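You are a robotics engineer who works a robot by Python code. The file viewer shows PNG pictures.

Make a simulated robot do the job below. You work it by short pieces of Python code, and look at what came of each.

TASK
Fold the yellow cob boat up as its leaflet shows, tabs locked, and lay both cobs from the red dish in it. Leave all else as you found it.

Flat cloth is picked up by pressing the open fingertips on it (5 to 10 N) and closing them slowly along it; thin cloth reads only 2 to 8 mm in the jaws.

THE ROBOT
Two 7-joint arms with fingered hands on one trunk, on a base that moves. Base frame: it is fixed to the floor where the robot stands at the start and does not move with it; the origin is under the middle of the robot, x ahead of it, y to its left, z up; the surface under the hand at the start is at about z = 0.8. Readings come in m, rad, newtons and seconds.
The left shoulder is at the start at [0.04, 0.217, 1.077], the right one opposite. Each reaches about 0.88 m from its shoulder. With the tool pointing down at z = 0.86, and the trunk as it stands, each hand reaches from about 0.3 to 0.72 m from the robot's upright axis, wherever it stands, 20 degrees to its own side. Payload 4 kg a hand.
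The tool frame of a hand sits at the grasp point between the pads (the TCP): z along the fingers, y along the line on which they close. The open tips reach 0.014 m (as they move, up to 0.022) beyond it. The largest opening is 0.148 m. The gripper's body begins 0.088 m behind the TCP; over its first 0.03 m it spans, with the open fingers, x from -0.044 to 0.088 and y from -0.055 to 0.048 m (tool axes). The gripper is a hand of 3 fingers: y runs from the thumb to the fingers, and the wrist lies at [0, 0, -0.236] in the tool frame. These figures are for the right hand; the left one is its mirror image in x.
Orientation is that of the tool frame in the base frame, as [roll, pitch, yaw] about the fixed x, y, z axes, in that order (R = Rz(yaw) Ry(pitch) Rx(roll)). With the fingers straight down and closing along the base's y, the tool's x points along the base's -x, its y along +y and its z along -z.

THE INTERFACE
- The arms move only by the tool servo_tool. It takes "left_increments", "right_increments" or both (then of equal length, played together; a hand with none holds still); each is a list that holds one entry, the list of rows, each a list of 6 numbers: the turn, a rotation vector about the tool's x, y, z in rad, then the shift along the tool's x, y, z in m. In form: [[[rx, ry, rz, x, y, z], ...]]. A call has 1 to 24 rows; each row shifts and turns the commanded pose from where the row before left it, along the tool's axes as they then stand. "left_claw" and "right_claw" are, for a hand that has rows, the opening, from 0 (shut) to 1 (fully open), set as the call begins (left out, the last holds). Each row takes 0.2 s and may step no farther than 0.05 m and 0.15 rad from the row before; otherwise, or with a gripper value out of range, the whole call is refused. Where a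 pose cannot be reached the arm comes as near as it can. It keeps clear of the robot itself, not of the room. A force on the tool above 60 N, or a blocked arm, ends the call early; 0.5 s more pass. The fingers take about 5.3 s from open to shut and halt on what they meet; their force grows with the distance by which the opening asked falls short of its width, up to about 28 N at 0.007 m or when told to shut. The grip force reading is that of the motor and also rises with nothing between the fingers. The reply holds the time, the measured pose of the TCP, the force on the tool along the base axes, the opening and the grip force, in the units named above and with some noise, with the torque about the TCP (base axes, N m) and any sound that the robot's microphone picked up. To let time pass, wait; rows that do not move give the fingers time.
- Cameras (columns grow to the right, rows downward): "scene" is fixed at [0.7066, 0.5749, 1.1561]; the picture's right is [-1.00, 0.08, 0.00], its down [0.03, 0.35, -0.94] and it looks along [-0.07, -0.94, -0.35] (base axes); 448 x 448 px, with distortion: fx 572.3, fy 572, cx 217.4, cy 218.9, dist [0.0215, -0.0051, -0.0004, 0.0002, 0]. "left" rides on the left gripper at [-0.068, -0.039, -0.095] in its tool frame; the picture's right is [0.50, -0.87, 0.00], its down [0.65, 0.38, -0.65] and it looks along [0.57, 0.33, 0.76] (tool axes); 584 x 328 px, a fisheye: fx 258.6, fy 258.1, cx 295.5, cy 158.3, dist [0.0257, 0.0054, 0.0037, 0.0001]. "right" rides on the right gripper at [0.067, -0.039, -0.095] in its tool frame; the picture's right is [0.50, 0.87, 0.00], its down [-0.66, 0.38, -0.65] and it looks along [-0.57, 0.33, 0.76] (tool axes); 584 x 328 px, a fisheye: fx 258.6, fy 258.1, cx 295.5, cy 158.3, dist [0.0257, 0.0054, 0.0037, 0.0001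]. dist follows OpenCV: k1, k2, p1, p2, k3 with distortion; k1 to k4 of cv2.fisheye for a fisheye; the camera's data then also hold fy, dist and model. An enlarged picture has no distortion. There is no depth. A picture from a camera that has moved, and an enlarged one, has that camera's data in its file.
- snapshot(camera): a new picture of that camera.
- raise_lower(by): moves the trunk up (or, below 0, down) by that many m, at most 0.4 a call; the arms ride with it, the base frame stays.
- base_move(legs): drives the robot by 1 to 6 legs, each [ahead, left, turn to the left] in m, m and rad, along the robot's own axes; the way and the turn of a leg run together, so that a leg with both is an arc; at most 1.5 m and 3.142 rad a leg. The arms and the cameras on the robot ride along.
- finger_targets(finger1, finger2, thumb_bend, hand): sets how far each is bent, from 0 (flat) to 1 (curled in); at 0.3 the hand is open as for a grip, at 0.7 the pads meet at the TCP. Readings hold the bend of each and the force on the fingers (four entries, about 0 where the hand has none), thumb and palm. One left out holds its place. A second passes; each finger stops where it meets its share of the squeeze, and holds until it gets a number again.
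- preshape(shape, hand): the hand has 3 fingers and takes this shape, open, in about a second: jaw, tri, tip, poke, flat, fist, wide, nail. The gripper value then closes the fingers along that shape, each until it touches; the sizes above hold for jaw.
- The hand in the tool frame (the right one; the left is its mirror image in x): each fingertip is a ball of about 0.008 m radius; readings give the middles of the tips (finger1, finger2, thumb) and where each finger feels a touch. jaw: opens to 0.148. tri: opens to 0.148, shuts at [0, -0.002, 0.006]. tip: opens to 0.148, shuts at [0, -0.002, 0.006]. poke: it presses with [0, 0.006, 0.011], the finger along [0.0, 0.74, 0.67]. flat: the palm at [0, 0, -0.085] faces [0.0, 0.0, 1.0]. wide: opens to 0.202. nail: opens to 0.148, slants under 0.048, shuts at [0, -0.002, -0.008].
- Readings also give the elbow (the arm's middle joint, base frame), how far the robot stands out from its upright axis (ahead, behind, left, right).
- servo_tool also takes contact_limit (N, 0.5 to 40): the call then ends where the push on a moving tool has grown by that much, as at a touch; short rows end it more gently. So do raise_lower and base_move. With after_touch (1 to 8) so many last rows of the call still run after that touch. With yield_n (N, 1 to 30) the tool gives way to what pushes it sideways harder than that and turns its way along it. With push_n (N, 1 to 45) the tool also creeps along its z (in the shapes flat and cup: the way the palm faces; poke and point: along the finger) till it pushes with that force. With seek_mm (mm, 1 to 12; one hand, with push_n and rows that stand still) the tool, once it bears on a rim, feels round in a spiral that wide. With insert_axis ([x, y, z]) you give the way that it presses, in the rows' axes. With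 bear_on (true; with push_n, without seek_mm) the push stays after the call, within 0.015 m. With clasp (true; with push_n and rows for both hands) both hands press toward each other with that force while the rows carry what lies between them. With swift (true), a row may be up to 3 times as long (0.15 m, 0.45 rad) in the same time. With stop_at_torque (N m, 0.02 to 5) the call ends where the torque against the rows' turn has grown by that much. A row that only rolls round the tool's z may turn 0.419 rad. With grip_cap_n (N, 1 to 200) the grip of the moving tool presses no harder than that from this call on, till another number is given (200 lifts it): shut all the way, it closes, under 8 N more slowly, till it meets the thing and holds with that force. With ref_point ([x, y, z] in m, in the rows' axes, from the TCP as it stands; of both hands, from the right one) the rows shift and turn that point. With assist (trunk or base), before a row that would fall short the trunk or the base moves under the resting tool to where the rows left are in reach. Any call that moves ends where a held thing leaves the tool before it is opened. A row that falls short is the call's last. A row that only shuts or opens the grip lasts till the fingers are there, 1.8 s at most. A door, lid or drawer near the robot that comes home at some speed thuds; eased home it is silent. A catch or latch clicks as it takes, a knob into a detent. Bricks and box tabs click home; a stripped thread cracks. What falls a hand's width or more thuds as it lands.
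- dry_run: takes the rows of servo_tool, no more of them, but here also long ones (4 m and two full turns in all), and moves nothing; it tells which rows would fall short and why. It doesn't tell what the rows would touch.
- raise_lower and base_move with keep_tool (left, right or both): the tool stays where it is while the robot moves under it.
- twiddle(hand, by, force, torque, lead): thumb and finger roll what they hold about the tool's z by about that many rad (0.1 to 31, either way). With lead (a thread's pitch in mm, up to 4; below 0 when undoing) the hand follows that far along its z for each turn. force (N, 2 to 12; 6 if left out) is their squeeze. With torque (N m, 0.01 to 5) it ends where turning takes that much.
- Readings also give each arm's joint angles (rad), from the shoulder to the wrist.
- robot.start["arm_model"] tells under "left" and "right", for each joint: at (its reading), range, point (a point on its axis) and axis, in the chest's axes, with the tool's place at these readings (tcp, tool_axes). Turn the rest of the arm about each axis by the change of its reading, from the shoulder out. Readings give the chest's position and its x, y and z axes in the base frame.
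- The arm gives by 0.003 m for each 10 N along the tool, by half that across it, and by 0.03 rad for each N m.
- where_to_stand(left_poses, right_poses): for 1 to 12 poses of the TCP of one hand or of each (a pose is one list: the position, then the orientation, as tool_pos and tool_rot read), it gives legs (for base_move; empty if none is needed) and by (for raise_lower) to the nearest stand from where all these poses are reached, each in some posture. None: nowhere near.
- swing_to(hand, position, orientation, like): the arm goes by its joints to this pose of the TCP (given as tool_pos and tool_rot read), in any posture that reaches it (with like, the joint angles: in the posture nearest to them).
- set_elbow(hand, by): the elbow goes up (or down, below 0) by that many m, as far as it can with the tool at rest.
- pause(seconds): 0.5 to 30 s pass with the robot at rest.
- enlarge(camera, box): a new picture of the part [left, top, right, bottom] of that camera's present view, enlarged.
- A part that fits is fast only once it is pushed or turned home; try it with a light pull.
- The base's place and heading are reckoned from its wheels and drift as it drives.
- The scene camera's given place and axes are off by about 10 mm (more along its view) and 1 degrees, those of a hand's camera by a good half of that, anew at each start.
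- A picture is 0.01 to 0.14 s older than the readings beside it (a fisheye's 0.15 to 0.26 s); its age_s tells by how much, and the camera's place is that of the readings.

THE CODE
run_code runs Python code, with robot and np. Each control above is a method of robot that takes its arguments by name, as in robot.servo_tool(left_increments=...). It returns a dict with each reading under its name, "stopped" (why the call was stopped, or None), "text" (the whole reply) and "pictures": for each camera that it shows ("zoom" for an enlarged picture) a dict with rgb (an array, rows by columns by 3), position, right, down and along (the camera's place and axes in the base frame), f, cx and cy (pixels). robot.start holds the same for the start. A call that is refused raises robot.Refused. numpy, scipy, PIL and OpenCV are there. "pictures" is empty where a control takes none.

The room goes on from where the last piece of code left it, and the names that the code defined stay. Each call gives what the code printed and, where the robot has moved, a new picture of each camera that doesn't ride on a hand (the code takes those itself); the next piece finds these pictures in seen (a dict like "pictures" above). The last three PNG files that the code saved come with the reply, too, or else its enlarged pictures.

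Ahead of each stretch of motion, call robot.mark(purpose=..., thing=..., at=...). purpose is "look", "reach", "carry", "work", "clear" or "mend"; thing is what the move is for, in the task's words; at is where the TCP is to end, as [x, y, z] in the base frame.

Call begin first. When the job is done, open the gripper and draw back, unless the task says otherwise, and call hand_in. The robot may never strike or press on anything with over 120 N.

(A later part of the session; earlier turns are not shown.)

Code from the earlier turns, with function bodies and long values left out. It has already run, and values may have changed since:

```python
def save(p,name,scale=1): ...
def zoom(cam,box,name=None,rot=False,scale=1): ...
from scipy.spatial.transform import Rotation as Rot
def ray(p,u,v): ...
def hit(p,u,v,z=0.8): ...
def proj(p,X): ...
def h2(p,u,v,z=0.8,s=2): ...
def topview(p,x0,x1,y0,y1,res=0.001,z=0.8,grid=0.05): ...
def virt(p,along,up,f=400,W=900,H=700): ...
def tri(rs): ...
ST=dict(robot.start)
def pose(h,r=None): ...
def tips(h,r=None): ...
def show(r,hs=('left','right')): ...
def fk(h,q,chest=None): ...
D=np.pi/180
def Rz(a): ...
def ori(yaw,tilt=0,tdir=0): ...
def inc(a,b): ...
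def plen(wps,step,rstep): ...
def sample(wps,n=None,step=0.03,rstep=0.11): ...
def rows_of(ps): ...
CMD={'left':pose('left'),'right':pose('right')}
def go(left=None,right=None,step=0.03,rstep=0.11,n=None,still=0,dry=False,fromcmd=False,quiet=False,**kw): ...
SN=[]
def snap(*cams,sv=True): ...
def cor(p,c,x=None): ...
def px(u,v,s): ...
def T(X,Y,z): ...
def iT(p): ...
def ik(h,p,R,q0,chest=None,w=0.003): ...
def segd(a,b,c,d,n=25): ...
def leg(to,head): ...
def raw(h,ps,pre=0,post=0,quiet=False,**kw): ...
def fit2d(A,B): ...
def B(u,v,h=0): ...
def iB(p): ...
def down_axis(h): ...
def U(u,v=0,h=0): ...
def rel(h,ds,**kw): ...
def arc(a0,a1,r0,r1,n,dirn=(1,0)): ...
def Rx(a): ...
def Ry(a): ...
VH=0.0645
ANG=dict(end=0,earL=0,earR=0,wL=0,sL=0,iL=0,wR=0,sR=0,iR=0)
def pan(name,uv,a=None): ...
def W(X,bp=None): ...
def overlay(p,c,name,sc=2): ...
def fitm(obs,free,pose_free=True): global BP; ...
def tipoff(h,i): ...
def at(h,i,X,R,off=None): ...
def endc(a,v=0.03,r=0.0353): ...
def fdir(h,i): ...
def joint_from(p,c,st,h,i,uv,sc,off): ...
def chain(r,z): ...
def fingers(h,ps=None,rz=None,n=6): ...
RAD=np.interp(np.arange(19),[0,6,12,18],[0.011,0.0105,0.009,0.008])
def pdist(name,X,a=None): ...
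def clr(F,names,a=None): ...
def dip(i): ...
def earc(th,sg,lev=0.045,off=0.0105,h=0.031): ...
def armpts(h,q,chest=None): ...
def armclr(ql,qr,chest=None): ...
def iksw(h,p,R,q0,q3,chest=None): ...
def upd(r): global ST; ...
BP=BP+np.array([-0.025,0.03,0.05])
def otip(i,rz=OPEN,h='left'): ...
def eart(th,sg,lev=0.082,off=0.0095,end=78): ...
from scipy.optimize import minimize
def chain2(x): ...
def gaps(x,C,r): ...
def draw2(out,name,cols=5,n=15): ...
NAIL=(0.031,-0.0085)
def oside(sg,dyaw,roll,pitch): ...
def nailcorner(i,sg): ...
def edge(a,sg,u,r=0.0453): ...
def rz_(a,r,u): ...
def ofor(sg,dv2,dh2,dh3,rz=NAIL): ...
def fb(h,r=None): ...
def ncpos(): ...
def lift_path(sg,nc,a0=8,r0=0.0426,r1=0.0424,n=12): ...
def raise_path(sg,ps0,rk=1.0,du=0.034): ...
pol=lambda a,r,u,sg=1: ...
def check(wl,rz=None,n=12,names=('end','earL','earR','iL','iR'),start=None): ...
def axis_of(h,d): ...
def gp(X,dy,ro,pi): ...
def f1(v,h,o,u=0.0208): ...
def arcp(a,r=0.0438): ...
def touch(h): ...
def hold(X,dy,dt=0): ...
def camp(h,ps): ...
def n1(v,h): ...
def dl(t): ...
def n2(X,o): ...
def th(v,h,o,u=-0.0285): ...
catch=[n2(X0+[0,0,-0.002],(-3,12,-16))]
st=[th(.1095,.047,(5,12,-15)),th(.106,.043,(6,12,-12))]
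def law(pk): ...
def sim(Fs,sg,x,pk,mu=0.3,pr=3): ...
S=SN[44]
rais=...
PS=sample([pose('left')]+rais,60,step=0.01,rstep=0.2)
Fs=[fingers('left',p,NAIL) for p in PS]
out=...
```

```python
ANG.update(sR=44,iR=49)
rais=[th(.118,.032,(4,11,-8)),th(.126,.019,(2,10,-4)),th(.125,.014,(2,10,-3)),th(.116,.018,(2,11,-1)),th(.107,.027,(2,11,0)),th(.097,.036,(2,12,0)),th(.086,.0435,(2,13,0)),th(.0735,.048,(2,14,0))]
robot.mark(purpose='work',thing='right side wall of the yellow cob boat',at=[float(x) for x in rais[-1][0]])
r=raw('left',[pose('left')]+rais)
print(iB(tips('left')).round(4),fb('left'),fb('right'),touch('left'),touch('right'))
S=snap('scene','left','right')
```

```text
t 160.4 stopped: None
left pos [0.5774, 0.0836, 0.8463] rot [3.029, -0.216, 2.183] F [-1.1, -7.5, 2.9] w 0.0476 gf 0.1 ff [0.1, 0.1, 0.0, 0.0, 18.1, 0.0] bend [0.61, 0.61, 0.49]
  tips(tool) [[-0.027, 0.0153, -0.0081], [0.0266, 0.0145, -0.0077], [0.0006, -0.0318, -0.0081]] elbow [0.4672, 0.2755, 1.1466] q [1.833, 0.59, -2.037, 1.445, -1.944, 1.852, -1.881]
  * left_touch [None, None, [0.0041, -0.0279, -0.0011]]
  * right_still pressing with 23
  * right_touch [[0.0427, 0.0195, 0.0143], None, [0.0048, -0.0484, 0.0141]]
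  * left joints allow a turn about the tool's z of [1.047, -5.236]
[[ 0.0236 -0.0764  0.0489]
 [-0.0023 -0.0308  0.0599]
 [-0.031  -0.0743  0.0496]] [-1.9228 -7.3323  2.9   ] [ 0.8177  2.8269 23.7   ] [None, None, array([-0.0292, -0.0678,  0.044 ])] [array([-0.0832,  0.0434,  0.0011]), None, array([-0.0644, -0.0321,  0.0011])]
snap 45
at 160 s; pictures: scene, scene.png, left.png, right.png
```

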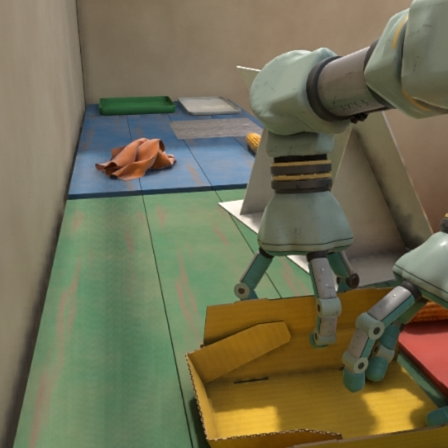

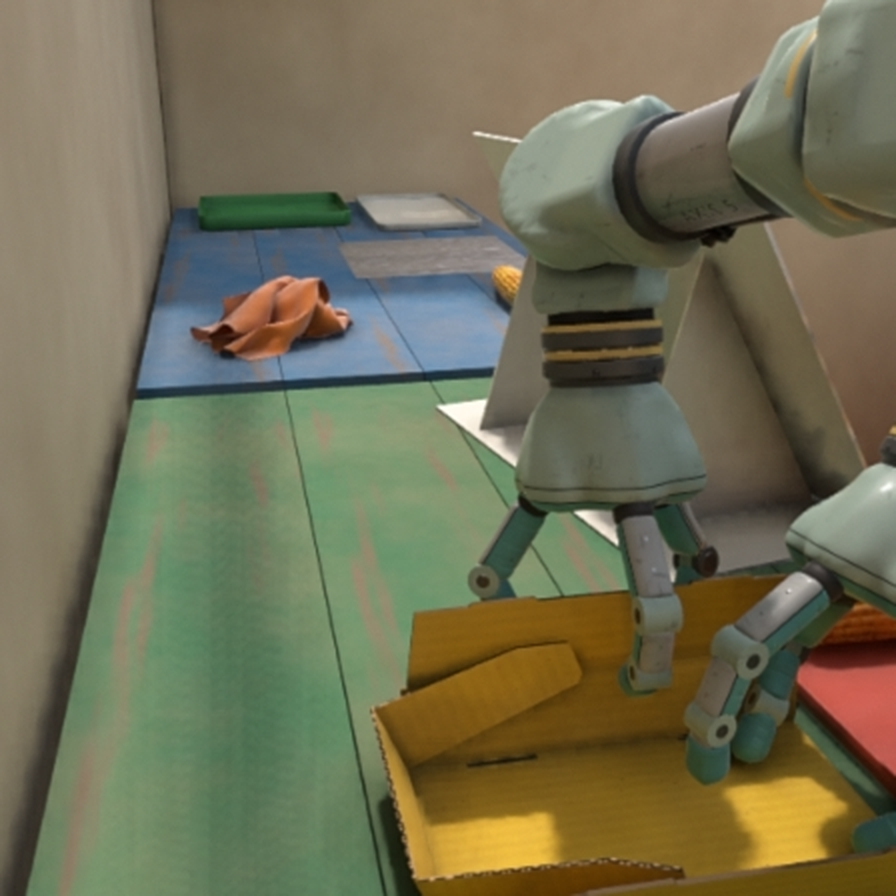

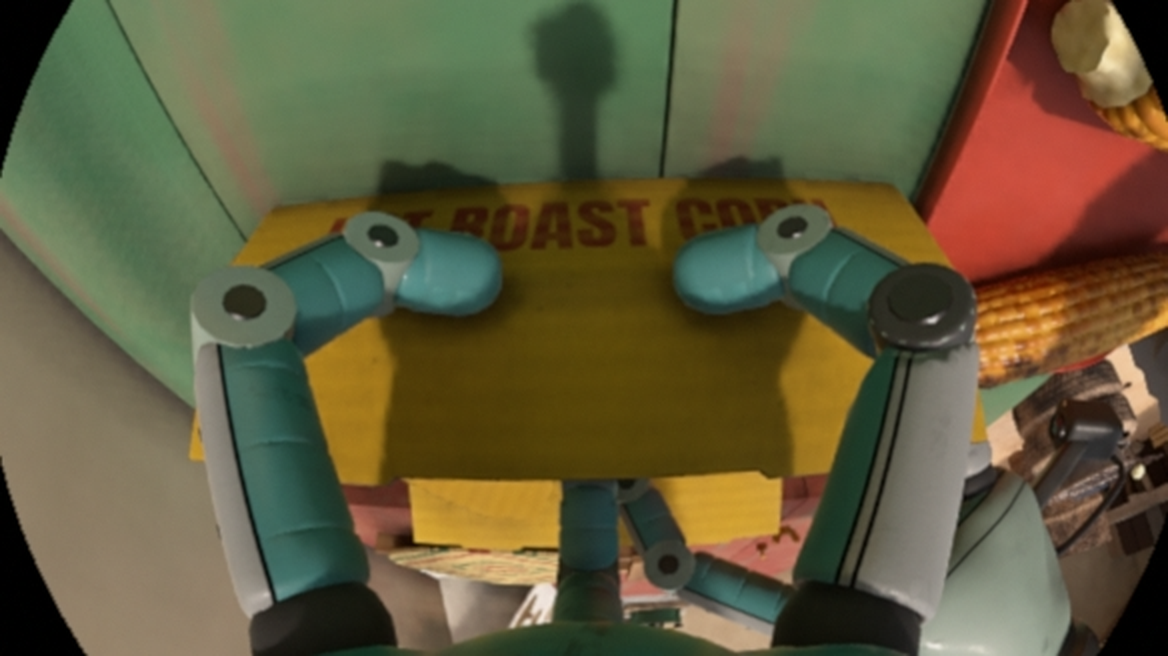

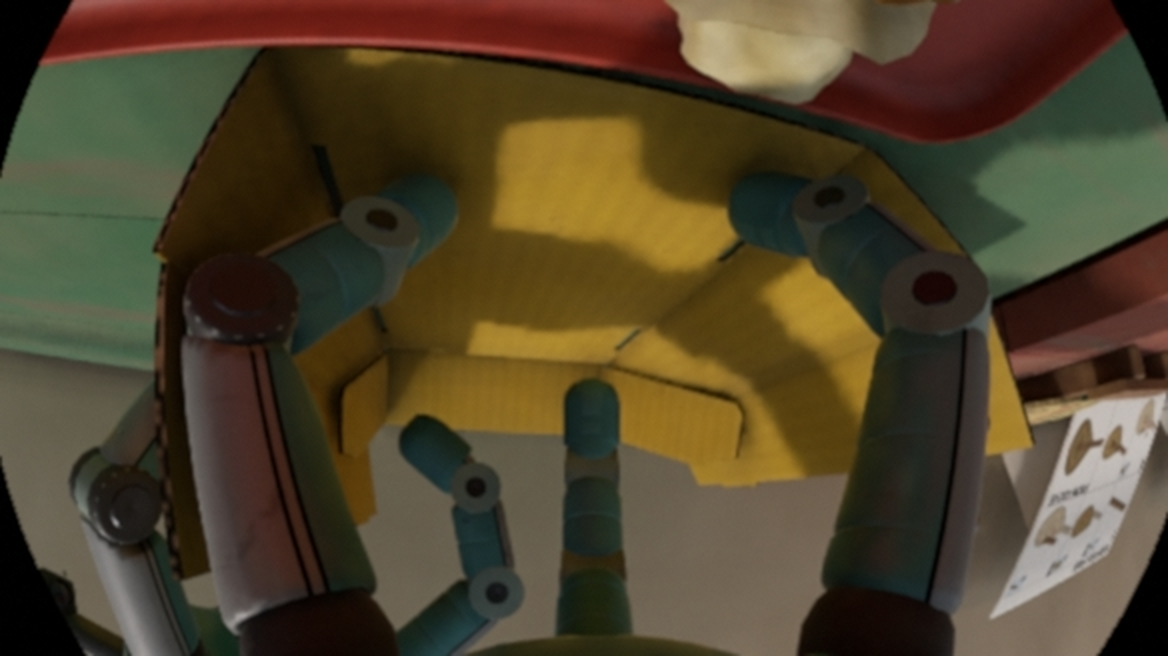

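```python
JH=(0.019,0.006);JW=(0.028,0.006)
def holdp(X,az,tilt,rz=JH,i=0):
    # fingers lean toward azimuth az (blank frame); finger1 and thumb level
    R=Rz(BP[2])@ori(az+0-30+0,tilt,az)
    return at('right',i,X,R,otip(i,rz,'right'))
H=holdp((-.082,.045,.009),15,30,(0.047,.006));print(Rot.from_matrix(H[1].T@pose('right')[1]).magnitude(),H[0]-pose('right')[0])
def rp_(v,h,roll,u=0.015,rz=JW,pitch=0):
    return at('left',0,(u,-v,h),oside(-1,-60,roll,pitch),(otip(0,rz)+otip(1,rz))/2)
K=[(.128,.058,8),(.095,.068,12),(.07,.071,17),(.05,.065,21),(.037,.055,22),(.0335,.044,18),(.0325,.032,10),(.032,.021,3)]
roll=[rp_(*k) for k in K]
qr0=np.array(ST['right_joint angles']);ql0=np.array(ST['left_joint angles'])
for X,az,t in[((-.078,.051,.009),15,27),((-.078,.051,.009),27,27),((-.078,.051,.009),35,28),((-.07,.051,.009),27,28),((-.088,.051,.009),27,26)]:
    H=holdp(X,az,t);qr,e=iksw('right',*H,qr0,qr0[2]);FH=fingers('right',H,JH)
    Xs=FH.reshape(-1,3);sw_=np.hypot(np.maximum(np.hypot(Xs[:,1]+.0625,Xs[:,2]-.045)-.0475,0),np.maximum(-.1037-Xs[:,0],0))-np.tile(RAD,3)
    print(X,az,t,FH[:,18].round(3).tolist(),'cam',camp('right',H).round(3),'err',round(e,4),qr.round(2),'sweep',sw_.min().round(4))
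    o=[]
    for L in roll:
        ql,e=iksw('left',*L,ql0,ql0[2]);F=fingers('left',L,JW);o.append((armclr(ql,qr)[0],round(float(np.min(np.linalg.norm(F.reshape(-1,1,3)-Xs[None],axis=-1))),3)))
    print('   ',o)
PS=sample(roll,80,step=0.01,rstep=0.2);Fs=[fingers('left',p,JW) for p in PS]
for r_ in np.linspace(.028,.0153,12)[1:]:
    rz=(r_,.006);Fs.append(fingers('left',at('left',2,(.015,-.0738,np.interp(r_,[.0153,.028],[.014,.019])),oside(-1,-60,3,0),otip(2,rz)),rz))
for mu in(0.1,0.45,0.9):
    out,pk=sim(Fs,-1,[42,20,20],[90,48,50],mu=mu,pr=8);print(pk)
    if mu==.45: draw2(out,'d.png',n=15)
```

```text
0.01002948166489876 [ 0.0031 -0.0002 -0.0015]
(-0.078, 0.051, 0.009) 15 27 [[-0.078, 0.051, 0.009], [-0.049, 0.042, 0.022], [-0.069, 0.019, 0.009]] cam [-0.177  0.007  0.068] err 0.0056 [ 1.41 -0.4  -1.56  1.3  -2.54  1.53  2.54] sweep -0.0091
    [(0.03, 0.137), (0.043, 0.116), (0.045, 0.103), (0.044, 0.092), (0.046, 0.084), (0.057, 0.078), (0.059, 0.072), (0.051, 0.066)]
(-0.078, 0.051, 0.009) 27 27 [[-0.078, 0.051, 0.009], [-0.048, 0.048, 0.022], [-0.063, 0.022, 0.009]] cam [-0.165 -0.012  0.068] err 0.0 [ 1.42 -0.39 -1.55  1.25 -2.41  1.44  2.31] sweep -0.0106
    [(0.039, 0.128), (0.052, 0.106), (0.054, 0.091), (0.053, 0.08), (0.055, 0.071), (0.061, 0.066), (0.051, 0.061), (0.042, 0.057)]
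(-0.078, 0.051, 0.009) 35 28 [[-0.078, 0.051, 0.009], [-0.048, 0.052, 0.022], [-0.059, 0.024, 0.009]] cam [-0.156 -0.024  0.066] err 0.0 [ 1.42 -0.37 -1.55  1.24 -2.32  1.36  2.16] sweep -0.0106
    [(0.049, 0.122), (0.064, 0.099), (0.066, 0.084), (0.064, 0.072), (0.064, 0.063), (0.055, 0.058), (0.045, 0.053), (0.037, 0.048)]
(-0.07, 0.051, 0.009) 27 28 [[-0.07, 0.051, 0.009], [-0.04, 0.048, 0.022], [-0.055, 0.022, 0.009]] cam [-0.158 -0.013  0.066] err 0.0 [ 1.41 -0.4  -1.55  1.22 -2.41  1.41  2.31] sweep -0.0106
    [(0.041, 0.124), (0.055, 0.101), (0.057, 0.086), (0.056, 0.074), (0.058, 0.065), (0.056, 0.059), (0.045, 0.054), (0.036, 0.05)]
(-0.088, 0.051, 0.009) 27 26 [[-0.088, 0.051, 0.009], [-0.058, 0.048, 0.021], [-0.073, 0.022, 0.009]] cam [-0.174 -0.012  0.07 ] err 0.0 [ 1.42 -0.39 -1.55  1.28 -2.42  1.47  2.32] sweep -0.0105
    [(0.036, 0.133), (0.049, 0.112), (0.051, 0.098), (0.05, 0.087), (0.053, 0.079), (0.064, 0.075), (0.058, 0.07), (0.05, 0.065)]
0 [42. 20. 21.] sum 82 edge [0.105 0.075] []
8 [43. 20. 21.] sum 84 edge [0.103 0.076] []
16 [49. 23. 23.] sum 95 edge [0.091 0.08 ] [(0, 13, 0.1, 91), (1, 13, 0.1, 91)]
24 [56. 25. 25.] sum 106 edge [0.078 0.081] [(0, 18, 0.3, 75), (1, 18, 0.3, 75)]
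32 [64. 28. 28.] sum 120 edge [0.062 0.081] [(0, 18, 0.4, 74), (1, 18, 0.4, 74)]
40 [70. 33. 32.] sum 135 edge [0.048 0.076] [(0, 18, 0.7, 74), (1, 18, 0.7, 74)]
48 [78. 37. 36.] sum 151 edge [0.034 0.067] [(0, 18, 0.9, 73), (1, 18, 0.9, 73)]
56 [83. 44. 42.] sum 169 edge [0.025 0.055] [(0, 18, 1.2, 74), (1, 18, 1.2, 74)]
64 [87. 53. 49.] sum 189 edge [0.021 0.039] [(0, 18, 1.6, 75), (1, 18, 1.6, 75), (2, 18, 1.2, 36)]
72 [88. 74. 52.] sum 213 edge [0.025 0.021] [(0, 18, 1.5, 77), (1, 18, 1.5, 77), (2, 18, 2.4, 27)]
80 [85. 84. 60.] sum 229 edge [0.035 0.011] [(0, 18, 1.2, 86), (1, 18, 1.2, 86), (2, 18, 3.7, 20)]
88 [82. 90. 76.] sum 248 edge [0.049 0.004] [(0, 18, 1.7, 80), (1, 18, 1.7, 80), (2, 18, 7.4, 17)]
91 [80. 93. 83.] sum 256 edge [0.056 0.002] [(0, 18, 1.8, 79), (1, 18, 1.8, 79), (2, 17, 0.3, 19), (2, 18, 8.1, 16)]
[90.     92.6609 83.014 ]
0 [42. 20. 21.] sum 82 edge [0.105 0.075] []
8 [43. 20. 21.] sum 84 edge [0.103 0.076] []
16 [49. 23. 23.] sum 95 edge [0.091 0.08 ] [(0, 13, 0.1, 91), (1, 13, 0.1, 91)]
24 [55. 25. 26.] sum 106 edge [0.078 0.081] [(0, 18, 0.3, 75), (1, 18, 0.3, 75)]
32 [63. 29. 29.] sum 120 edge [0.062 0.08 ] [(0, 18, 0.5, 74), (1, 18, 0.5, 74)]
40 [70. 33. 32.] sum 135 edge [0.048 0.076] [(0, 18, 0.7, 74), (1, 18, 0.7, 74)]
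48 [77. 38. 37.] sum 151 edge [0.035 0.067] [(0, 18, 1.0, 74), (1, 18, 1.0, 74)]
56 [83. 44. 42.] sum 169 edge [0.025 0.055] [(0, 18, 1.2, 74), (1, 18, 1.2, 74)]
64 [87. 54. 48.] sum 189 edge [0.02  0.039] [(0, 18, 1.6, 74), (1, 18, 1.6, 74), (2, 18, 0.7, 36)]
72 [88. 75. 50.] sum 214 edge [0.025 0.021] [(0, 18, 1.4, 76), (1, 18, 1.4, 76), (2, 18, 0.9, 27)]
80 [86. 88. 56.] sum 230 edge [0.034 0.011] [(0, 18, 1.1, 85), (1, 18, 1.1, 85), (2, 18, 2.6, 20)]
88 [81. 87. 79.] sum 247 edge [0.049 0.004] [(0, 18, 1.8, 81), (1, 18, 1.8, 81), (2, 17, 1.1, 20), (2, 18, 8.8, 17)]
91 [79. 87. 88.] sum 255 edge [0.056 0.002] [(0, 18, 1.9, 80), (1, 18, 1.9, 80), (2, 17, 1.6, 19), (2, 18, 9.2, 16)]
[90.     87.7219 88.2378]
0 [42. 20. 21.] sum 82 edge [0.105 0.075] []
8 [43. 20. 21.] sum 84 edge [0.103 0.076] []
16 [49. 23. 23.] sum 95 edge [0.091 0.08 ] [(0, 13, 0.1, 91), (1, 13, 0.1, 91)]
24 [55. 26. 26.] sum 107 edge [0.078 0.081] [(0, 18, 0.4, 75), (1, 18, 0.4, 75)]
32 [62. 30. 29.] sum 121 edge [0.062 0.08 ] [(0, 18, 0.6, 75), (1, 18, 0.6, 75)]
40 [70. 33. 32.] sum 135 edge [0.048 0.075] [(0, 18, 0.7, 74), (1, 18, 0.7, 74)]
48 [76. 38. 37.] sum 152 edge [0.035 0.067] [(0, 18, 1.0, 74), (1, 18, 1.0, 74)]
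56 [82. 44. 43.] sum 169 edge [0.025 0.055] [(0, 18, 1.2, 74), (1, 18, 1.2, 74)]
64 [87. 54. 48.] sum 189 edge [0.02  0.039] [(0, 18, 1.6, 74), (1, 18, 1.6, 74), (2, 18, 0.9, 36)]
72 [90. 75. 50.] sum 215 edge [0.024 0.02 ] [(0, 18, 1.3, 75), (1, 18, 1.3, 75)]
80 [87. 91. 53.] sum 230 edge [0.034 0.01 ] [(0, 18, 1.0, 84), (1, 18, 1.0, 84), (2, 18, 1.0, 19)]
88 [79. 86. 80.] sum 245 edge [0.049 0.005] [(0, 18, 2.0, 82), (1, 18, 2.0, 82), (2, 17, 3.4, 20), (2, 18, 10.8, 17)]
91 [78. 85. 89.] sum 252 edge [0.056 0.003] [(0, 18, 2.1, 81), (1, 18, 2.1, 81), (2, 17, 3.9, 19), (2, 18, 11.1, 16)]
[90.4596 90.984  89.488 ]
at 160 s; pictures: d.png
```

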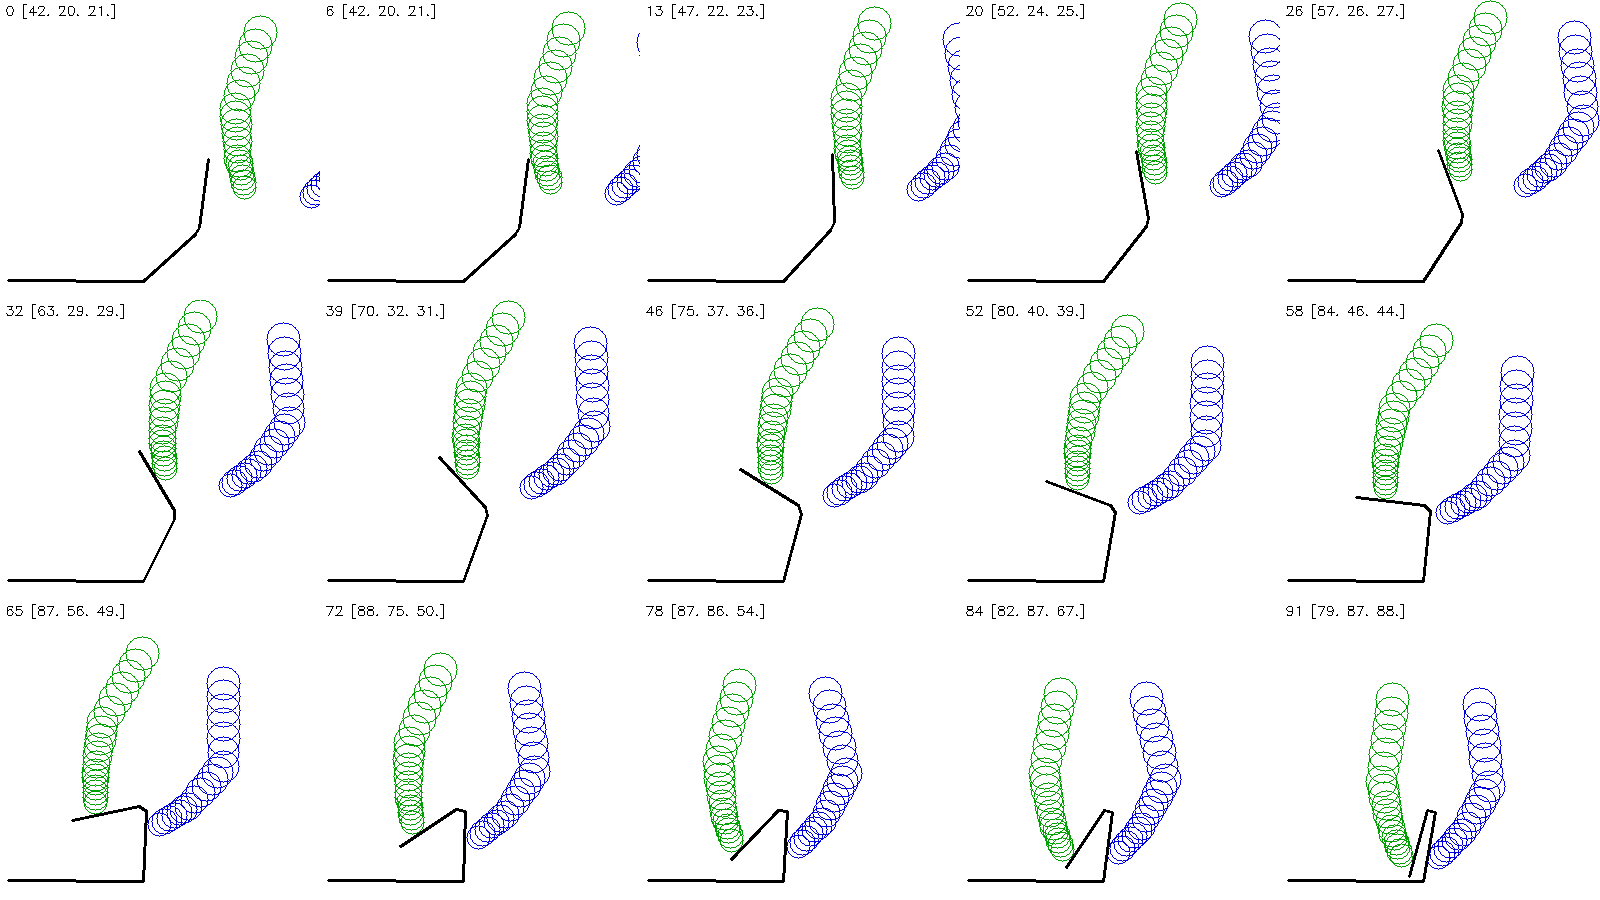

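```python
def sweep(FH,w=84):
    Xs=FH.reshape(-1,3);c=-(VH+0.0435*np.cos(w*D)-0.002)
    d2=np.hypot(Xs[:,1]-c,Xs[:,2]-.045)-.0455;du=-.1015-Xs[:,0]
    return (np.where((d2>0)&(du>0),np.hypot(d2,du),np.maximum(d2,du))-np.tile(RAD,3)).min()
def holdq(X,yaw,az,tilt,rz):
    R=Rz(BP[2])@ori(yaw-30,tilt,az);t=np.array([Rz(-BP[2])@R@otip(i,rz,'right') for i in range(3)]);lo=t[:,2]<t[:,2].min()+0.002
    return W(np.array([X[0]-t[lo,0].min(),X[1]-t[lo,1].max(),.009-t[:,2].min()])),R
res=[]
for r_ in(0.010,0.019):
  for yaw,az in[(15,15),(20,20),(27,27),(0,20),(-15,20),(-30,20),(-30,30),(-15,30),(0,30)]:
    for t in(27,33):
      for X in[(-.075,.052),(-.09,.052)]:
        rz=(r_,.006);H=holdq(X,yaw,az,t,rz);FH=fingers('right',H,rz);qr,e=iksw('right',*H,qr0,qr0[2])
        print(r_,yaw,az,t,X,'err',round(e,4),'q',qr[[1,6]].round(2),'sweep',round(sweep(FH),4),'cam',camp('right',H).round(3),'wL',min(clr(FH,['wL'])['wL']),FH[:,18,2].round(3))
```

```text
0.01 20 20 33 (-0.09, 0.052) err 0.0 q [-0.35  2.57] sweep 0.0111 cam [-0.196  0.004  0.054] wL 7.4 [0.009 0.017 0.009]
0.01 27 27 27 (-0.075, 0.052) err 0.0002 q [-0.4   2.33] sweep 0.0075 cam [-0.169 -0.006  0.066] wL 7.4 [0.009 0.016 0.009]
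0.01 27 27 27 (-0.09, 0.052) err 0.0 q [-0.38  2.37] sweep 0.0077 cam [-0.184 -0.006  0.066] wL 7.4 [0.009 0.016 0.009]
0.01 27 27 33 (-0.075, 0.052) err 0.0 q [-0.34  2.43] sweep 0.0046 cam [-0.174 -0.009  0.054] wL 7.4 [0.009 0.017 0.009]
0.01 27 27 33 (-0.09, 0.052) err 0.0 q [-0.32  2.46] sweep 0.0066 cam [-0.189 -0.009  0.054] wL 7.4 [0.009 0.017 0.009]
0.01 0 20 27 (-0.075, 0.052) err 0.0142 q [-0.4   2.85] sweep 0.0306 cam [-0.184  0.047  0.069] wL -2.4 [0.012 0.017 0.009]
0.01 0 20 27 (-0.09, 0.052) err 0.0084 q [-0.4   2.88] sweep 0.0355 cam [-0.199  0.047  0.069] wL -2.4 [0.012 0.017 0.009]
0.01 0 20 33 (-0.075, 0.052) err 0.0006 q [-0.4   2.91] sweep 0.0303 cam [-0.189  0.045  0.058] wL -2.0 [0.012 0.018 0.009]
0.01 0 20 33 (-0.09, 0.052) err 0.0 q [-0.38  2.93] sweep 0.0363 cam [-0.204  0.045  0.058] wL -2.0 [0.012 0.018 0.009]
0.01 -15 20 27 (-0.075, 0.052) err 0.0153 q [-0.4  3. ] sweep 0.0369 cam [-0.18   0.065  0.074] wL -0.6 [0.014 0.017 0.009]
0.01 -15 20 27 (-0.09, 0.052) err 0.0099 q [-0.4  3. ] sweep 0.0429 cam [-0.195  0.065  0.074] wL -0.6 [0.014 0.017 0.009]
0.01 -15 20 33 (-0.075, 0.052) err 0.0032 q [-0.4  3. ] sweep 0.037 cam [-0.186  0.063  0.064] wL 0.2 [0.014 0.018 0.009]
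0.01 -15 20 33 (-0.09, 0.052) err 0.0035 q [-0.4  3. ] sweep 0.0439 cam [-0.201  0.063  0.064] wL 0.2 [0.014 0.018 0.009]
0.01 -30 20 27 (-0.075, 0.052) err 0.0273 q [-0.4  3. ] sweep 0.0416 cam [-0.173  0.081  0.081] wL 1.8 [0.015 0.016 0.009]
0.01 -30 20 27 (-0.09, 0.052) err 0.0261 q [-0.4  3. ] sweep 0.0416 cam [-0.188  0.081  0.081] wL 1.8 [0.015 0.016 0.009]
0.01 -30 20 33 (-0.075, 0.052) err 0.0312 q [-0.4  3. ] sweep 0.0398 cam [-0.179  0.079  0.072] wL 2.8 [0.016 0.018 0.009]
0.01 -30 20 33 (-0.09, 0.052) err 0.0357 q [-0.4  3. ] sweep 0.0398 cam [-0.194  0.079  0.072] wL 2.8 [0.016 0.018 0.009]
0.01 -30 30 27 (-0.075, 0.052) err 0.018 q [-0.4  3. ] sweep 0.0376 cam [-0.171  0.074  0.086] wL 2.6 [0.016 0.016 0.009]
0.01 -30 30 27 (-0.09, 0.052) err 0.0139 q [-0.4  3. ] sweep 0.0376 cam [-0.186  0.074  0.086] wL 2.6 [0.016 0.016 0.009]
0.01 -30 30 33 (-0.075, 0.052) err 0.0151 q [-0.4  3. ] sweep 0.0346 cam [-0.177  0.07   0.078] wL 3.8 [0.017 0.017 0.009]
0.01 -30 30 33 (-0.09, 0.052) err 0.0209 q [-0.39  3.  ] sweep 0.0346 cam [-0.192  0.07   0.078] wL 3.8 [0.017 0.017 0.009]
0.01 -15 30 27 (-0.075, 0.052) err 0.0066 q [-0.4  3. ] sweep 0.033 cam [-0.178  0.058  0.078] wL 0.4 [0.015 0.017 0.009]
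0.01 -15 30 27 (-0.09, 0.052) err 0.0013 q [-0.4  3. ] sweep 0.0397 cam [-0.193  0.058  0.078] wL 0.4 [0.015 0.017 0.009]
0.01 -15 30 33 (-0.075, 0.052) err 0.0014 q [-0.38  3.  ] sweep 0.0323 cam [-0.184  0.055  0.069] wL 1.4 [0.016 0.018 0.009]
0.01 -15 30 33 (-0.09, 0.052) err 0.0013 q [-0.36  3.  ] sweep 0.0403 cam [-0.199  0.055  0.069] wL 1.4 [0.016 0.018 0.009]
0.01 0 30 27 (-0.075, 0.052) err 0.0057 q [-0.4   2.83] sweep 0.0267 cam [-0.182  0.041  0.072] wL -1.4 [0.013 0.017 0.009]
0.01 0 30 27 (-0.09, 0.052) err 0.0 q [-0.4   2.85] sweep 0.0324 cam [-0.197  0.041  0.072] wL -1.4 [0.013 0.017 0.009]
0.01 0 30 33 (-0.075, 0.052) err 0.0 q [-0.36  2.91] sweep 0.0256 cam [-0.187  0.038  0.062] wL -0.6 [0.014 0.018 0.009]
0.01 0 30 33 (-0.09, 0.052) err 0.0 q [-0.34  2.95] sweep 0.0328 cam [-0.202  0.038  0.062] wL -0.6 [0.014 0.018 0.009]
0.019 15 15 27 (-0.075, 0.052) err 0.0075 q [-0.4   2.54] sweep -0.0015 cam [-0.174  0.008  0.068] wL 7.4 [0.009 0.022 0.009]
0.019 15 15 27 (-0.09, 0.052) err 0.0013 q [-0.4   2.56] sweep 0.0004 cam [-0.189  0.008  0.068] wL 7.4 [0.009 0.022 0.009]
0.019 15 15 33 (-0.075, 0.052) err 0.0 q [-0.38  2.61] sweep -0.0022 cam [-0.179  0.007  0.057] wL 7.2 [0.009 0.025 0.009]
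0.019 15 15 33 (-0.09, 0.052) err 0.0 q [-0.36  2.63] sweep 0.0022 cam [-0.194  0.007  0.057] wL 7.2 [0.009 0.025 0.009]
0.019 20 20 27 (-0.075, 0.052) err 0.0039 q [-0.4   2.45] sweep -0.0028 cam [-0.169 -0.     0.068] wL 7.4 [0.009 0.022 0.009]
0.019 20 20 27 (-0.09, 0.052) err 0.0 q [-0.39  2.47] sweep -0.0028 cam [-0.184 -0.     0.068] wL 7.4 [0.009 0.022 0.009]
0.019 20 20 33 (-0.075, 0.052) err 0.0 q [-0.36  2.53] sweep -0.0038 cam [-0.175 -0.002  0.057] wL 7.4 [0.009 0.025 0.009]
0.019 20 20 33 (-0.09, 0.052) err 0.0 q [-0.34  2.56] sweep -0.0028 cam [-0.19  -0.002  0.057] wL 7.4 [0.009 0.025 0.009]
0.019 27 27 27 (-0.075, 0.052) err 0.0001 q [-0.4  2.3] sweep -0.0038 cam [-0.162 -0.011  0.068] wL 7.4 [0.009 0.022 0.009]
0.019 27 27 27 (-0.09, 0.052) err 0.0 q [-0.38  2.35] sweep -0.0038 cam [-0.177 -0.011  0.068] wL 7.4 [0.009 0.022 0.009]
0.019 27 27 33 (-0.075, 0.052) err 0.0 q [-0.34  2.41] sweep -0.0056 cam [-0.167 -0.014  0.057] wL 7.4 [0.009 0.025 0.009]
0.019 27 27 33 (-0.09, 0.052) err 0.0 q [-0.32  2.45] sweep -0.0056 cam [-0.182 -0.014  0.057] wL 7.4 [0.009 0.025 0.009]
0.019 0 20 27 (-0.075, 0.052) err 0.0211 q [-0.4   2.87] sweep 0.0323 cam [-0.18   0.055  0.072] wL -9.4 [0.014 0.024 0.009]
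0.019 0 20 27 (-0.09, 0.052) err 0.0152 q [-0.4   2.89] sweep 0.0366 cam [-0.195  0.055  0.072] wL -9.4 [0.014 0.024 0.009]
0.019 0 20 33 (-0.075, 0.052) err 0.0072 q [-0.4   2.93] sweep 0.032 cam [-0.186  0.053  0.062] wL -9.2 [0.015 0.027 0.009]
0.019 0 20 33 (-0.09, 0.052) err 0.0019 q [-0.4   2.94] sweep 0.0373 cam [-0.201  0.053  0.062] wL -9.2 [0.015 0.027 0.009]
0.019 -15 20 27 (-0.075, 0.052) err 0.0219 q [-0.4  3. ] sweep 0.038 cam [-0.175  0.071  0.078] wL -7.5 [0.018 0.024 0.009]
0.019 -15 20 27 (-0.09, 0.052) err 0.0164 q [-0.4  3. ] sweep 0.0434 cam [-0.19   0.071  0.078] wL -7.5 [0.018 0.024 0.009]
0.019 -15 20 33 (-0.075, 0.052) err 0.0095 q [-0.4  3. ] sweep 0.0382 cam [-0.181  0.069  0.068] wL -6.0 [0.019 0.027 0.009]
0.019 -15 20 33 (-0.09, 0.052) err 0.0047 q [-0.4  3. ] sweep 0.0443 cam [-0.196  0.069  0.068] wL -6.0 [0.019 0.027 0.009]
0.019 -30 20 27 (-0.075, 0.052) err 0.0321 q [-0.4  3. ] sweep 0.0436 cam [-0.166  0.086  0.085] wL -3.0 [0.02  0.023 0.009]
0.019 -30 20 27 (-0.09, 0.052) err 0.0293 q [-0.4  3. ] sweep 0.0436 cam [-0.181  0.086  0.085] wL -3.0 [0.02  0.023 0.009]
0.019 -30 20 33 (-0.075, 0.052) err 0.0317 q [-0.4  3. ] sweep 0.042 cam [-0.173  0.083  0.077] wL -1.0 [0.023 0.026 0.009]
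0.019 -30 20 33 (-0.09, 0.052) err 0.0346 q [-0.4  3. ] sweep 0.042 cam [-0.188  0.083  0.077] wL -1.0 [0.023 0.026 0.009]
0.019 -30 30 27 (-0.075, 0.052) err 0.0238 q [-0.4  3. ] sweep 0.0391 cam [-0.164  0.078  0.09 ] wL -1.5 [0.022 0.022 0.009]
0.019 -30 30 27 (-0.09, 0.052) err 0.0185 q [-0.4  3. ] sweep 0.0391 cam [-0.179  0.078  0.09 ] wL -1.5 [0.022 0.022 0.009]
0.019 -30 30 33 (-0.075, 0.052) err 0.0155 q [-0.4  3. ] sweep 0.0364 cam [-0.171  0.074  0.083] wL 0.9 [0.025 0.025 0.009]
0.019 -30 30 33 (-0.09, 0.052) err 0.0187 q [-0.4  3. ] sweep 0.0364 cam [-0.186  0.074  0.083] wL 0.9 [0.025 0.025 0.009]
0.019 -15 30 27 (-0.075, 0.052) err 0.0132 q [-0.4  3. ] sweep 0.0345 cam [-0.173  0.064  0.082] wL -5.6 [0.02  0.023 0.009]
0.019 -15 30 27 (-0.09, 0.052) err 0.0073 q [-0.4  3. ] sweep 0.0403 cam [-0.188  0.064  0.082] wL -5.6 [0.02  0.023 0.009]
0.019 -15 30 33 (-0.075, 0.052) err 0.0015 q [-0.4  3. ] sweep 0.0337 cam [-0.179  0.061  0.074] wL -3.7 [0.022 0.026 0.009]
0.019 -15 30 33 (-0.09, 0.052) err 0.0014 q [-0.38  3.  ] sweep 0.0407 cam [-0.194  0.061  0.074] wL -3.7 [0.022 0.026 0.009]
0.019 0 30 27 (-0.075, 0.052) err 0.0124 q [-0.4   2.84] sweep 0.0291 cam [-0.178  0.048  0.076] wL -8.6 [0.016 0.024 0.009]
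0.019 0 30 27 (-0.09, 0.052) err 0.006 q [-0.4   2.87] sweep 0.0334 cam [-0.193  0.048  0.076] wL -8.6 [0.016 0.024 0.009]
0.019 0 30 33 (-0.075, 0.052) err 0.0 q [-0.39  2.91] sweep 0.028 cam [-0.184  0.045  0.066] wL -7.5 [0.018 0.027 0.009]
0.019 0 30 33 (-0.09, 0.052) err 0.0 q [-0.37  2.95] sweep 0.0337 cam [-0.199  0.045  0.066] wL -7.5 [0.018 0.027 0.009]
at 160 s; pictures: none, as the robot has not moved
```

```python
rel_=[th(.082,.049,(2,13,0)),th(.100,.047,(2,12,0)),th(.122,.043,(0,10,0)),th(.130,.065,(-2,8,0)),th(.132,.088,(-8,7,0)),th(.138,.102,(-16,6,0),u=-.022)]
robot.mark(purpose='reach',thing='right inner flap of the yellow cob boat',at=[float(x) for x in roll[0][0]])
r=raw('left',[pose('left')]+rel_)
print(iB(tips('left')).round(4),fb('left'),fb('right'),touch('left'),touch('right'))
if not r['stopped'] and not touch('left'):
    r=upd(robot.preshape(shape='jaw',hand='left'));show(r,['left'])
S=snap('scene','left','right')
```

```text
t 163.0 stopped: None
left pos [0.5887, 0.0295, 0.8934] rot [3.067, -0.073, 2.486] F [-0.2, 0.1, 0.2] w 0.0476 gf 0.2 ff [0.0, 0.0, 0.0, 0.0, 0.0, 0.0] bend [0.61, 0.61, 0.5]
  tips(tool) [[-0.027, 0.0153, -0.0081], [0.0266, 0.0145, -0.0077], [0.0008, -0.0313, -0.0074]] elbow [0.4652, 0.2561, 1.1603] q [1.862, 0.538, -1.925, 1.344, -1.901, 1.866, -1.607]
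  * right_still pressing with 23
  * right_touch [[0.0434, 0.0193, 0.0139], None, [0.0056, -0.0486, 0.0131]]
  * left joints allow a turn about the tool's z of [1.396, -5.061]
[[ 0.0326 -0.1219  0.0994]
 [-0.0064 -0.0854  0.1029]
 [-0.0197 -0.1359  0.0973]] [-0.1877  0.1215  0.2   ] [ 0.8284  1.1152 22.3   ] [] [array([-0.0846,  0.0419,  0.0006]), None, array([-0.0663, -0.0337,  0.0007])]
t 163.9 stopped: None
left pos [0.5885, 0.0295, 0.8935] rot [3.067, -0.073, 2.486] F [0.2, 0.3, 0.1] w 0.141 gf 0.0 ff [0.1, 0.0, 0.0, 0.0, 0.0, 0.1] bend [0.3, 0.3, 0.33]
  tips(tool) [[-0.0717, 0.0409, 0.006], [0.0712, 0.0413, 0.0061], [0.0, -0.0792, 0.006]] elbow [0.4647, 0.256, 1.1657] q [1.862, 0.538, -1.925, 1.344, -1.901, 1.864, -1.607]
  * right_still pressing with 23
  * right_touch [[0.0425, 0.0189, 0.015], None, [0.005, -0.0486, 0.0145]]
snap 46
at 164 s; pictures: scene, scene.png, left.png, right.png
```

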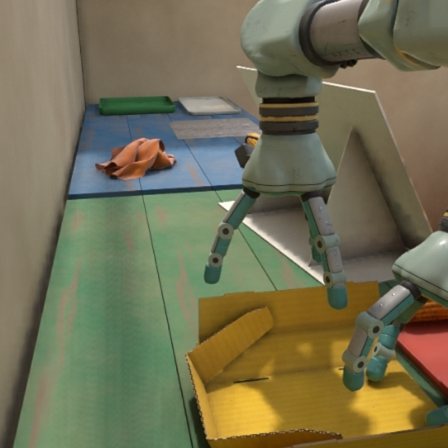

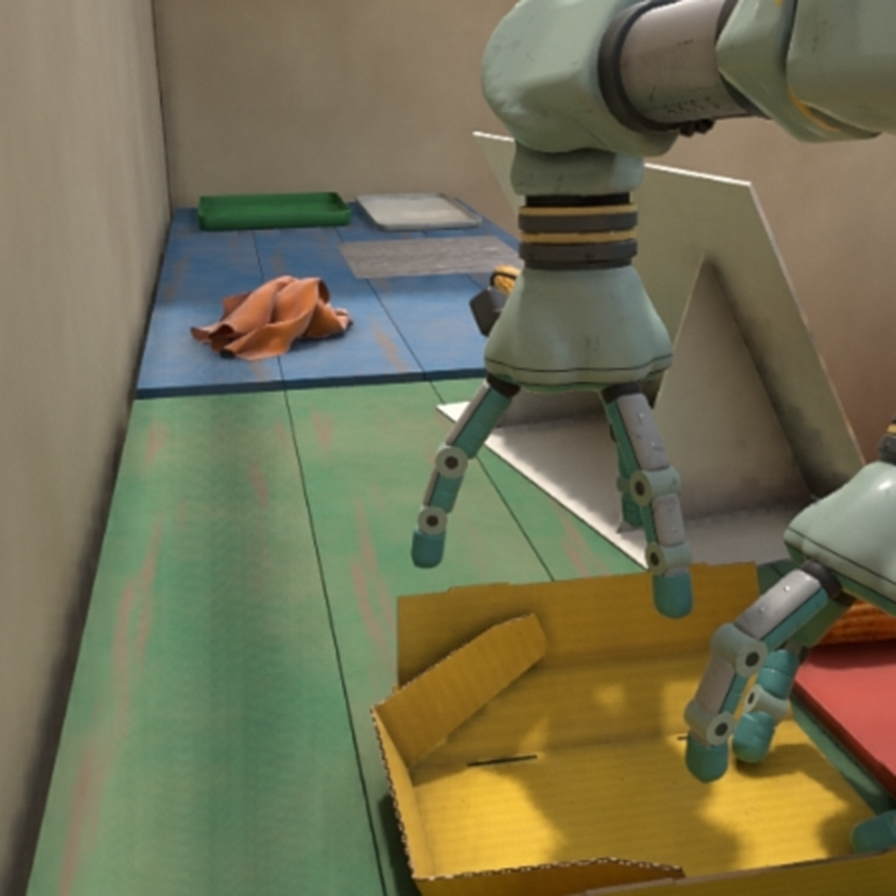

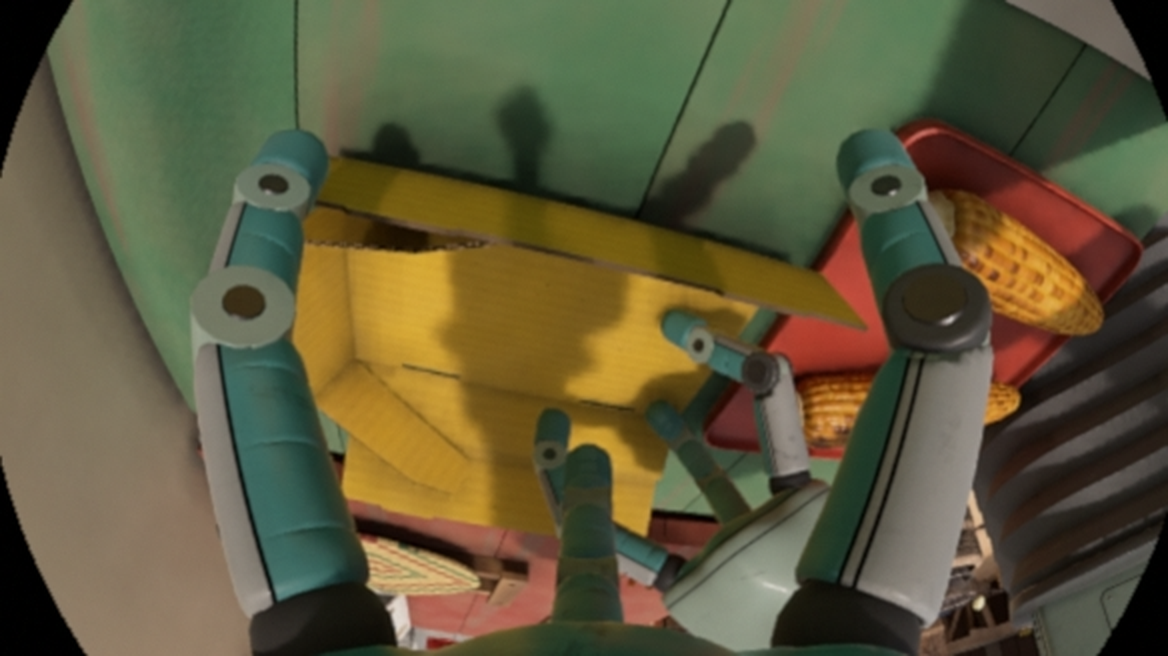

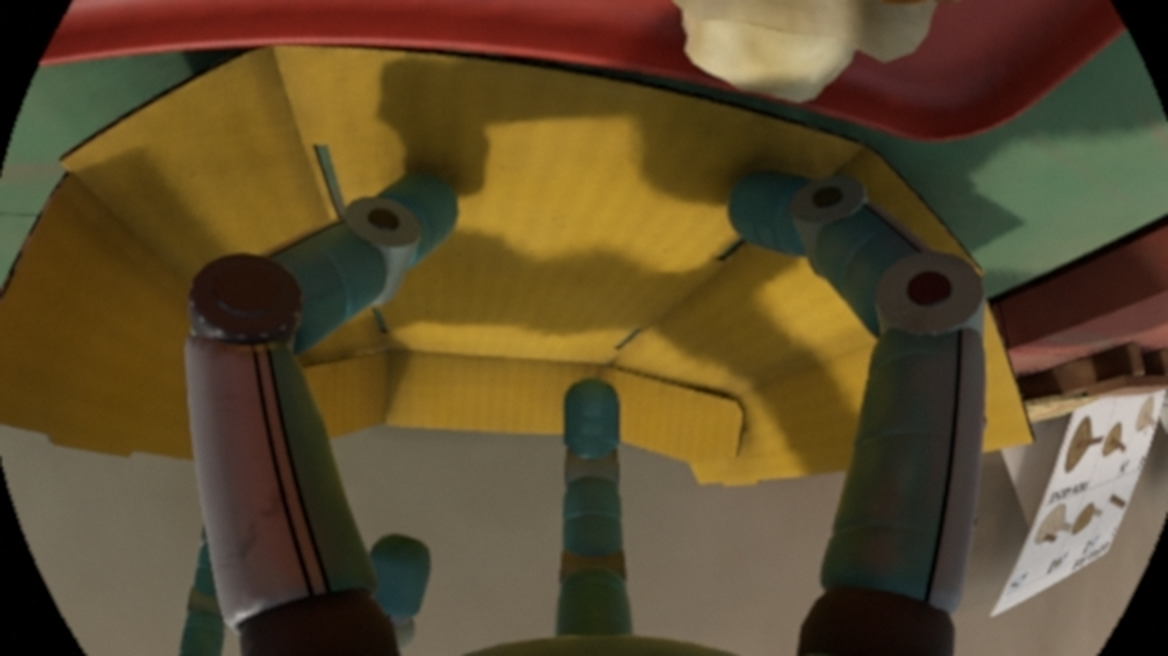

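```python
ANG.update(wR=40,sR=18,iR=19)
fitm([('right',S['right'],2,(61,159),'wR',[(-.1065,-.1075)]),('right',S['right'],2,(320,146),'base',[(-.075,-.0593)]),('right',S['right'],2,(273,47),'base',[(-.1065,-.0645)]),('scene',S['scene'],2,(397,598),'iR',[(.1005,-.1555)]),('scene',S['scene'],2,(756,563),'iR',[(-.1005,-.1555)]),('scene',S['scene'],2,(468,763),'base',[(.075,-.0593)]),('scene',S['scene'],2,(537,757),'base',[(.0383,-.0593)]),('left',S['left'],2,(866,328),'iR',[(-.1005,-.1555)]),('left',S['left'],2,(403,367),'base',[(.075,.0593)]),('left',S['left'],2,(633,409),'base',[(-.075,.0593)])],['wR','iR'])
JH=(0.011,0.006);H=holdp((-.087,.050,.009),23,25.5,JH)
Hup=(H[0]+[0,0,0.005],H[1])
qr,e=iksw('right',*H,qr0,qr0[2]);FH=fingers('right',H,JH);print(FH[:,18].round(3),e,qr,sweep(FH),camp('right',H),iT(W(camp('right',H))))
pr_,Rr0=pose('right')
wr=[(pr_+[0,0,0.014],Rr0),(H[0]+[0,0,0.016],H[1]),Hup]
wl=[rp_(.132,.096,5),rp_(.132,.066,7)]
check(wl,JW,n=5,names=('iR','earR'))
go(left=wl,right=wr,n=18,dry=True)
```

```text
BP [0.5844 0.0862 0.8012] 6.65 {'end': 67.5, 'earL': 68.1, 'earR': 61, 'wL': 42.3, 'sL': 13, 'iL': 14, 'wR': 37.3, 'sR': 18, 'iR': 21.3} res mm [1.5 1.3 2.2 0.3 1.7 1.8 0.3 0.9 2.2 2.1]
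[[-0.087  0.05   0.009]
 [-0.07   0.047  0.016]
 [-0.08   0.032  0.009]] 0.0003696370444340117 [ 1.4136 -0.4014 -1.5487  1.3026 -2.4724  1.5176  2.4021] 0.005952583674404068 [-0.183  -0.0014  0.0692] [0.4014 0.0812 0.8704]
[ 0.002 -0.113  0.092] {'iR': 6.9, 'earR': 20.8} hand 0.092 0.0 1.35 (0.073, 0.129)
[ 0.005 -0.121  0.094] {'iR': 10.3, 'earR': 23.5} hand 0.1 0.0 1.31 (0.068, 0.128)
[ 0.008 -0.129  0.096] {'iR': 12.5, 'earR': 26.6} hand 0.105 0.0 1.27 (0.062, 0.128)
[ 0.011 -0.136  0.098] {'iR': 13.8, 'earR': 30.0} hand 0.11 0.0 1.23 (0.057, 0.128)
[ 0.014 -0.144  0.1  ] {'iR': 19.1, 'earR': 33.6} hand 0.117 0.0 1.19 (0.052, 0.128)
[ 0.015 -0.147  0.07 ] {'iR': 7.1, 'earR': 13.7} hand 0.108 0.0 1.16 (0.037, 0.114)
every row is in reach
left fingertips at the last pose, as now bent (base frame): [[0.67, 0.049, 0.871], [0.529, 0.032, 0.871], [0.614, -0.081, 0.855]]
right fingertips at the last pose, as now bent (base frame): [[0.453, 0.199, 0.796], [0.527, 0.195, 0.826], [0.492, 0.13, 0.796]]
at 164 s; pictures: scene
```

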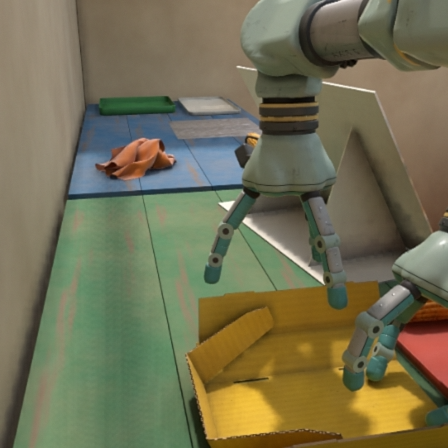

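```python
def timed(h,keys):
    """keys: [(row,pose),...]"""
    ps=[pose(h)];i0=0
    for i,p in keys: ps+=sample([ps[-1],p],i-i0)[1:];i0=i
    return ps
def tcheck(h,ps,r0,r1,names,lag=0.2,every=2):
    for i in range(0,len(ps),every):
        r_=r0+np.clip(r1-r0,-0.014*(0.2*i+lag*(i>0)),0.014*(0.2*i+lag*(i>0)));F=fingers(h,ps[i],(r_,.006))
        print(i,round(r_,3),{k:min(v) for k,v in clr(F,names).items()})
pl=timed('left',[(14,rp_(.134,.097,5)),(19,rp_(.132,.066,7))])
pr2=timed('right',[(1,(pr_+[0,0,0.010],Rr0)),(2,(pr_+[0,0,0.013],Rr0)),(13,(H[0]+[0,0,0.012],H[1])),(19,(H[0]+[0,0,0.002],H[1]))])
tcheck('left',pl,.082,.028,('iR','earR','end'));tcheck('right',pr2,.0465,.011,('base','wL','earL'))
print(CMD['right'][0]-pose('right')[0])
```

```text
0 0.082 {'iR': 15.7, 'earR': 38.8, 'end': 85.9}
2 0.074 {'iR': 11.5, 'earR': 34.4, 'end': 85.1}
4 0.068 {'iR': 10.3, 'earR': 32.7, 'end': 85.6}
6 0.062 {'iR': 10.8, 'earR': 31.8, 'end': 87.5}
8 0.057 {'iR': 12.1, 'earR': 31.8, 'end': 90.7}
10 0.051 {'iR': 14.0, 'earR': 32.7, 'end': 95.0}
12 0.046 {'iR': 16.3, 'earR': 34.1, 'end': 100.3}
14 0.04 {'iR': 19.3, 'earR': 36.1, 'end': 106.3}
16 0.034 {'iR': 11.6, 'earR': 25.5, 'end': 103.4}
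18 0.029 {'iR': 9.0, 'earR': 16.8, 'end': 100.2}
0 0.046 {'base': 2.5, 'wL': 13.8, 'earL': 79.0}
2 0.038 {'base': 17.7, 'wL': 28.0, 'earL': 84.7}
4 0.032 {'base': 17.1, 'wL': 26.8, 'earL': 84.2}
6 0.027 {'base': 16.5, 'wL': 25.5, 'earL': 84.3}
8 0.021 {'base': 15.8, 'wL': 24.0, 'earL': 84.9}
10 0.016 {'base': 15.1, 'wL': 22.3, 'earL': 87.0}
12 0.011 {'base': 14.0, 'wL': 19.9, 'earL': 90.0}
14 0.011 {'base': 11.3, 'wL': 16.1, 'earL': 89.8}
16 0.011 {'base': 8.0, 'wL': 13.6, 'earL': 89.5}
18 0.011 {'base': 4.7, 'wL': 11.2, 'earL': 89.1}
[-0.0004  0.0005  0.0001]
at 164 s; pictures: none, as the robot has not moved
```

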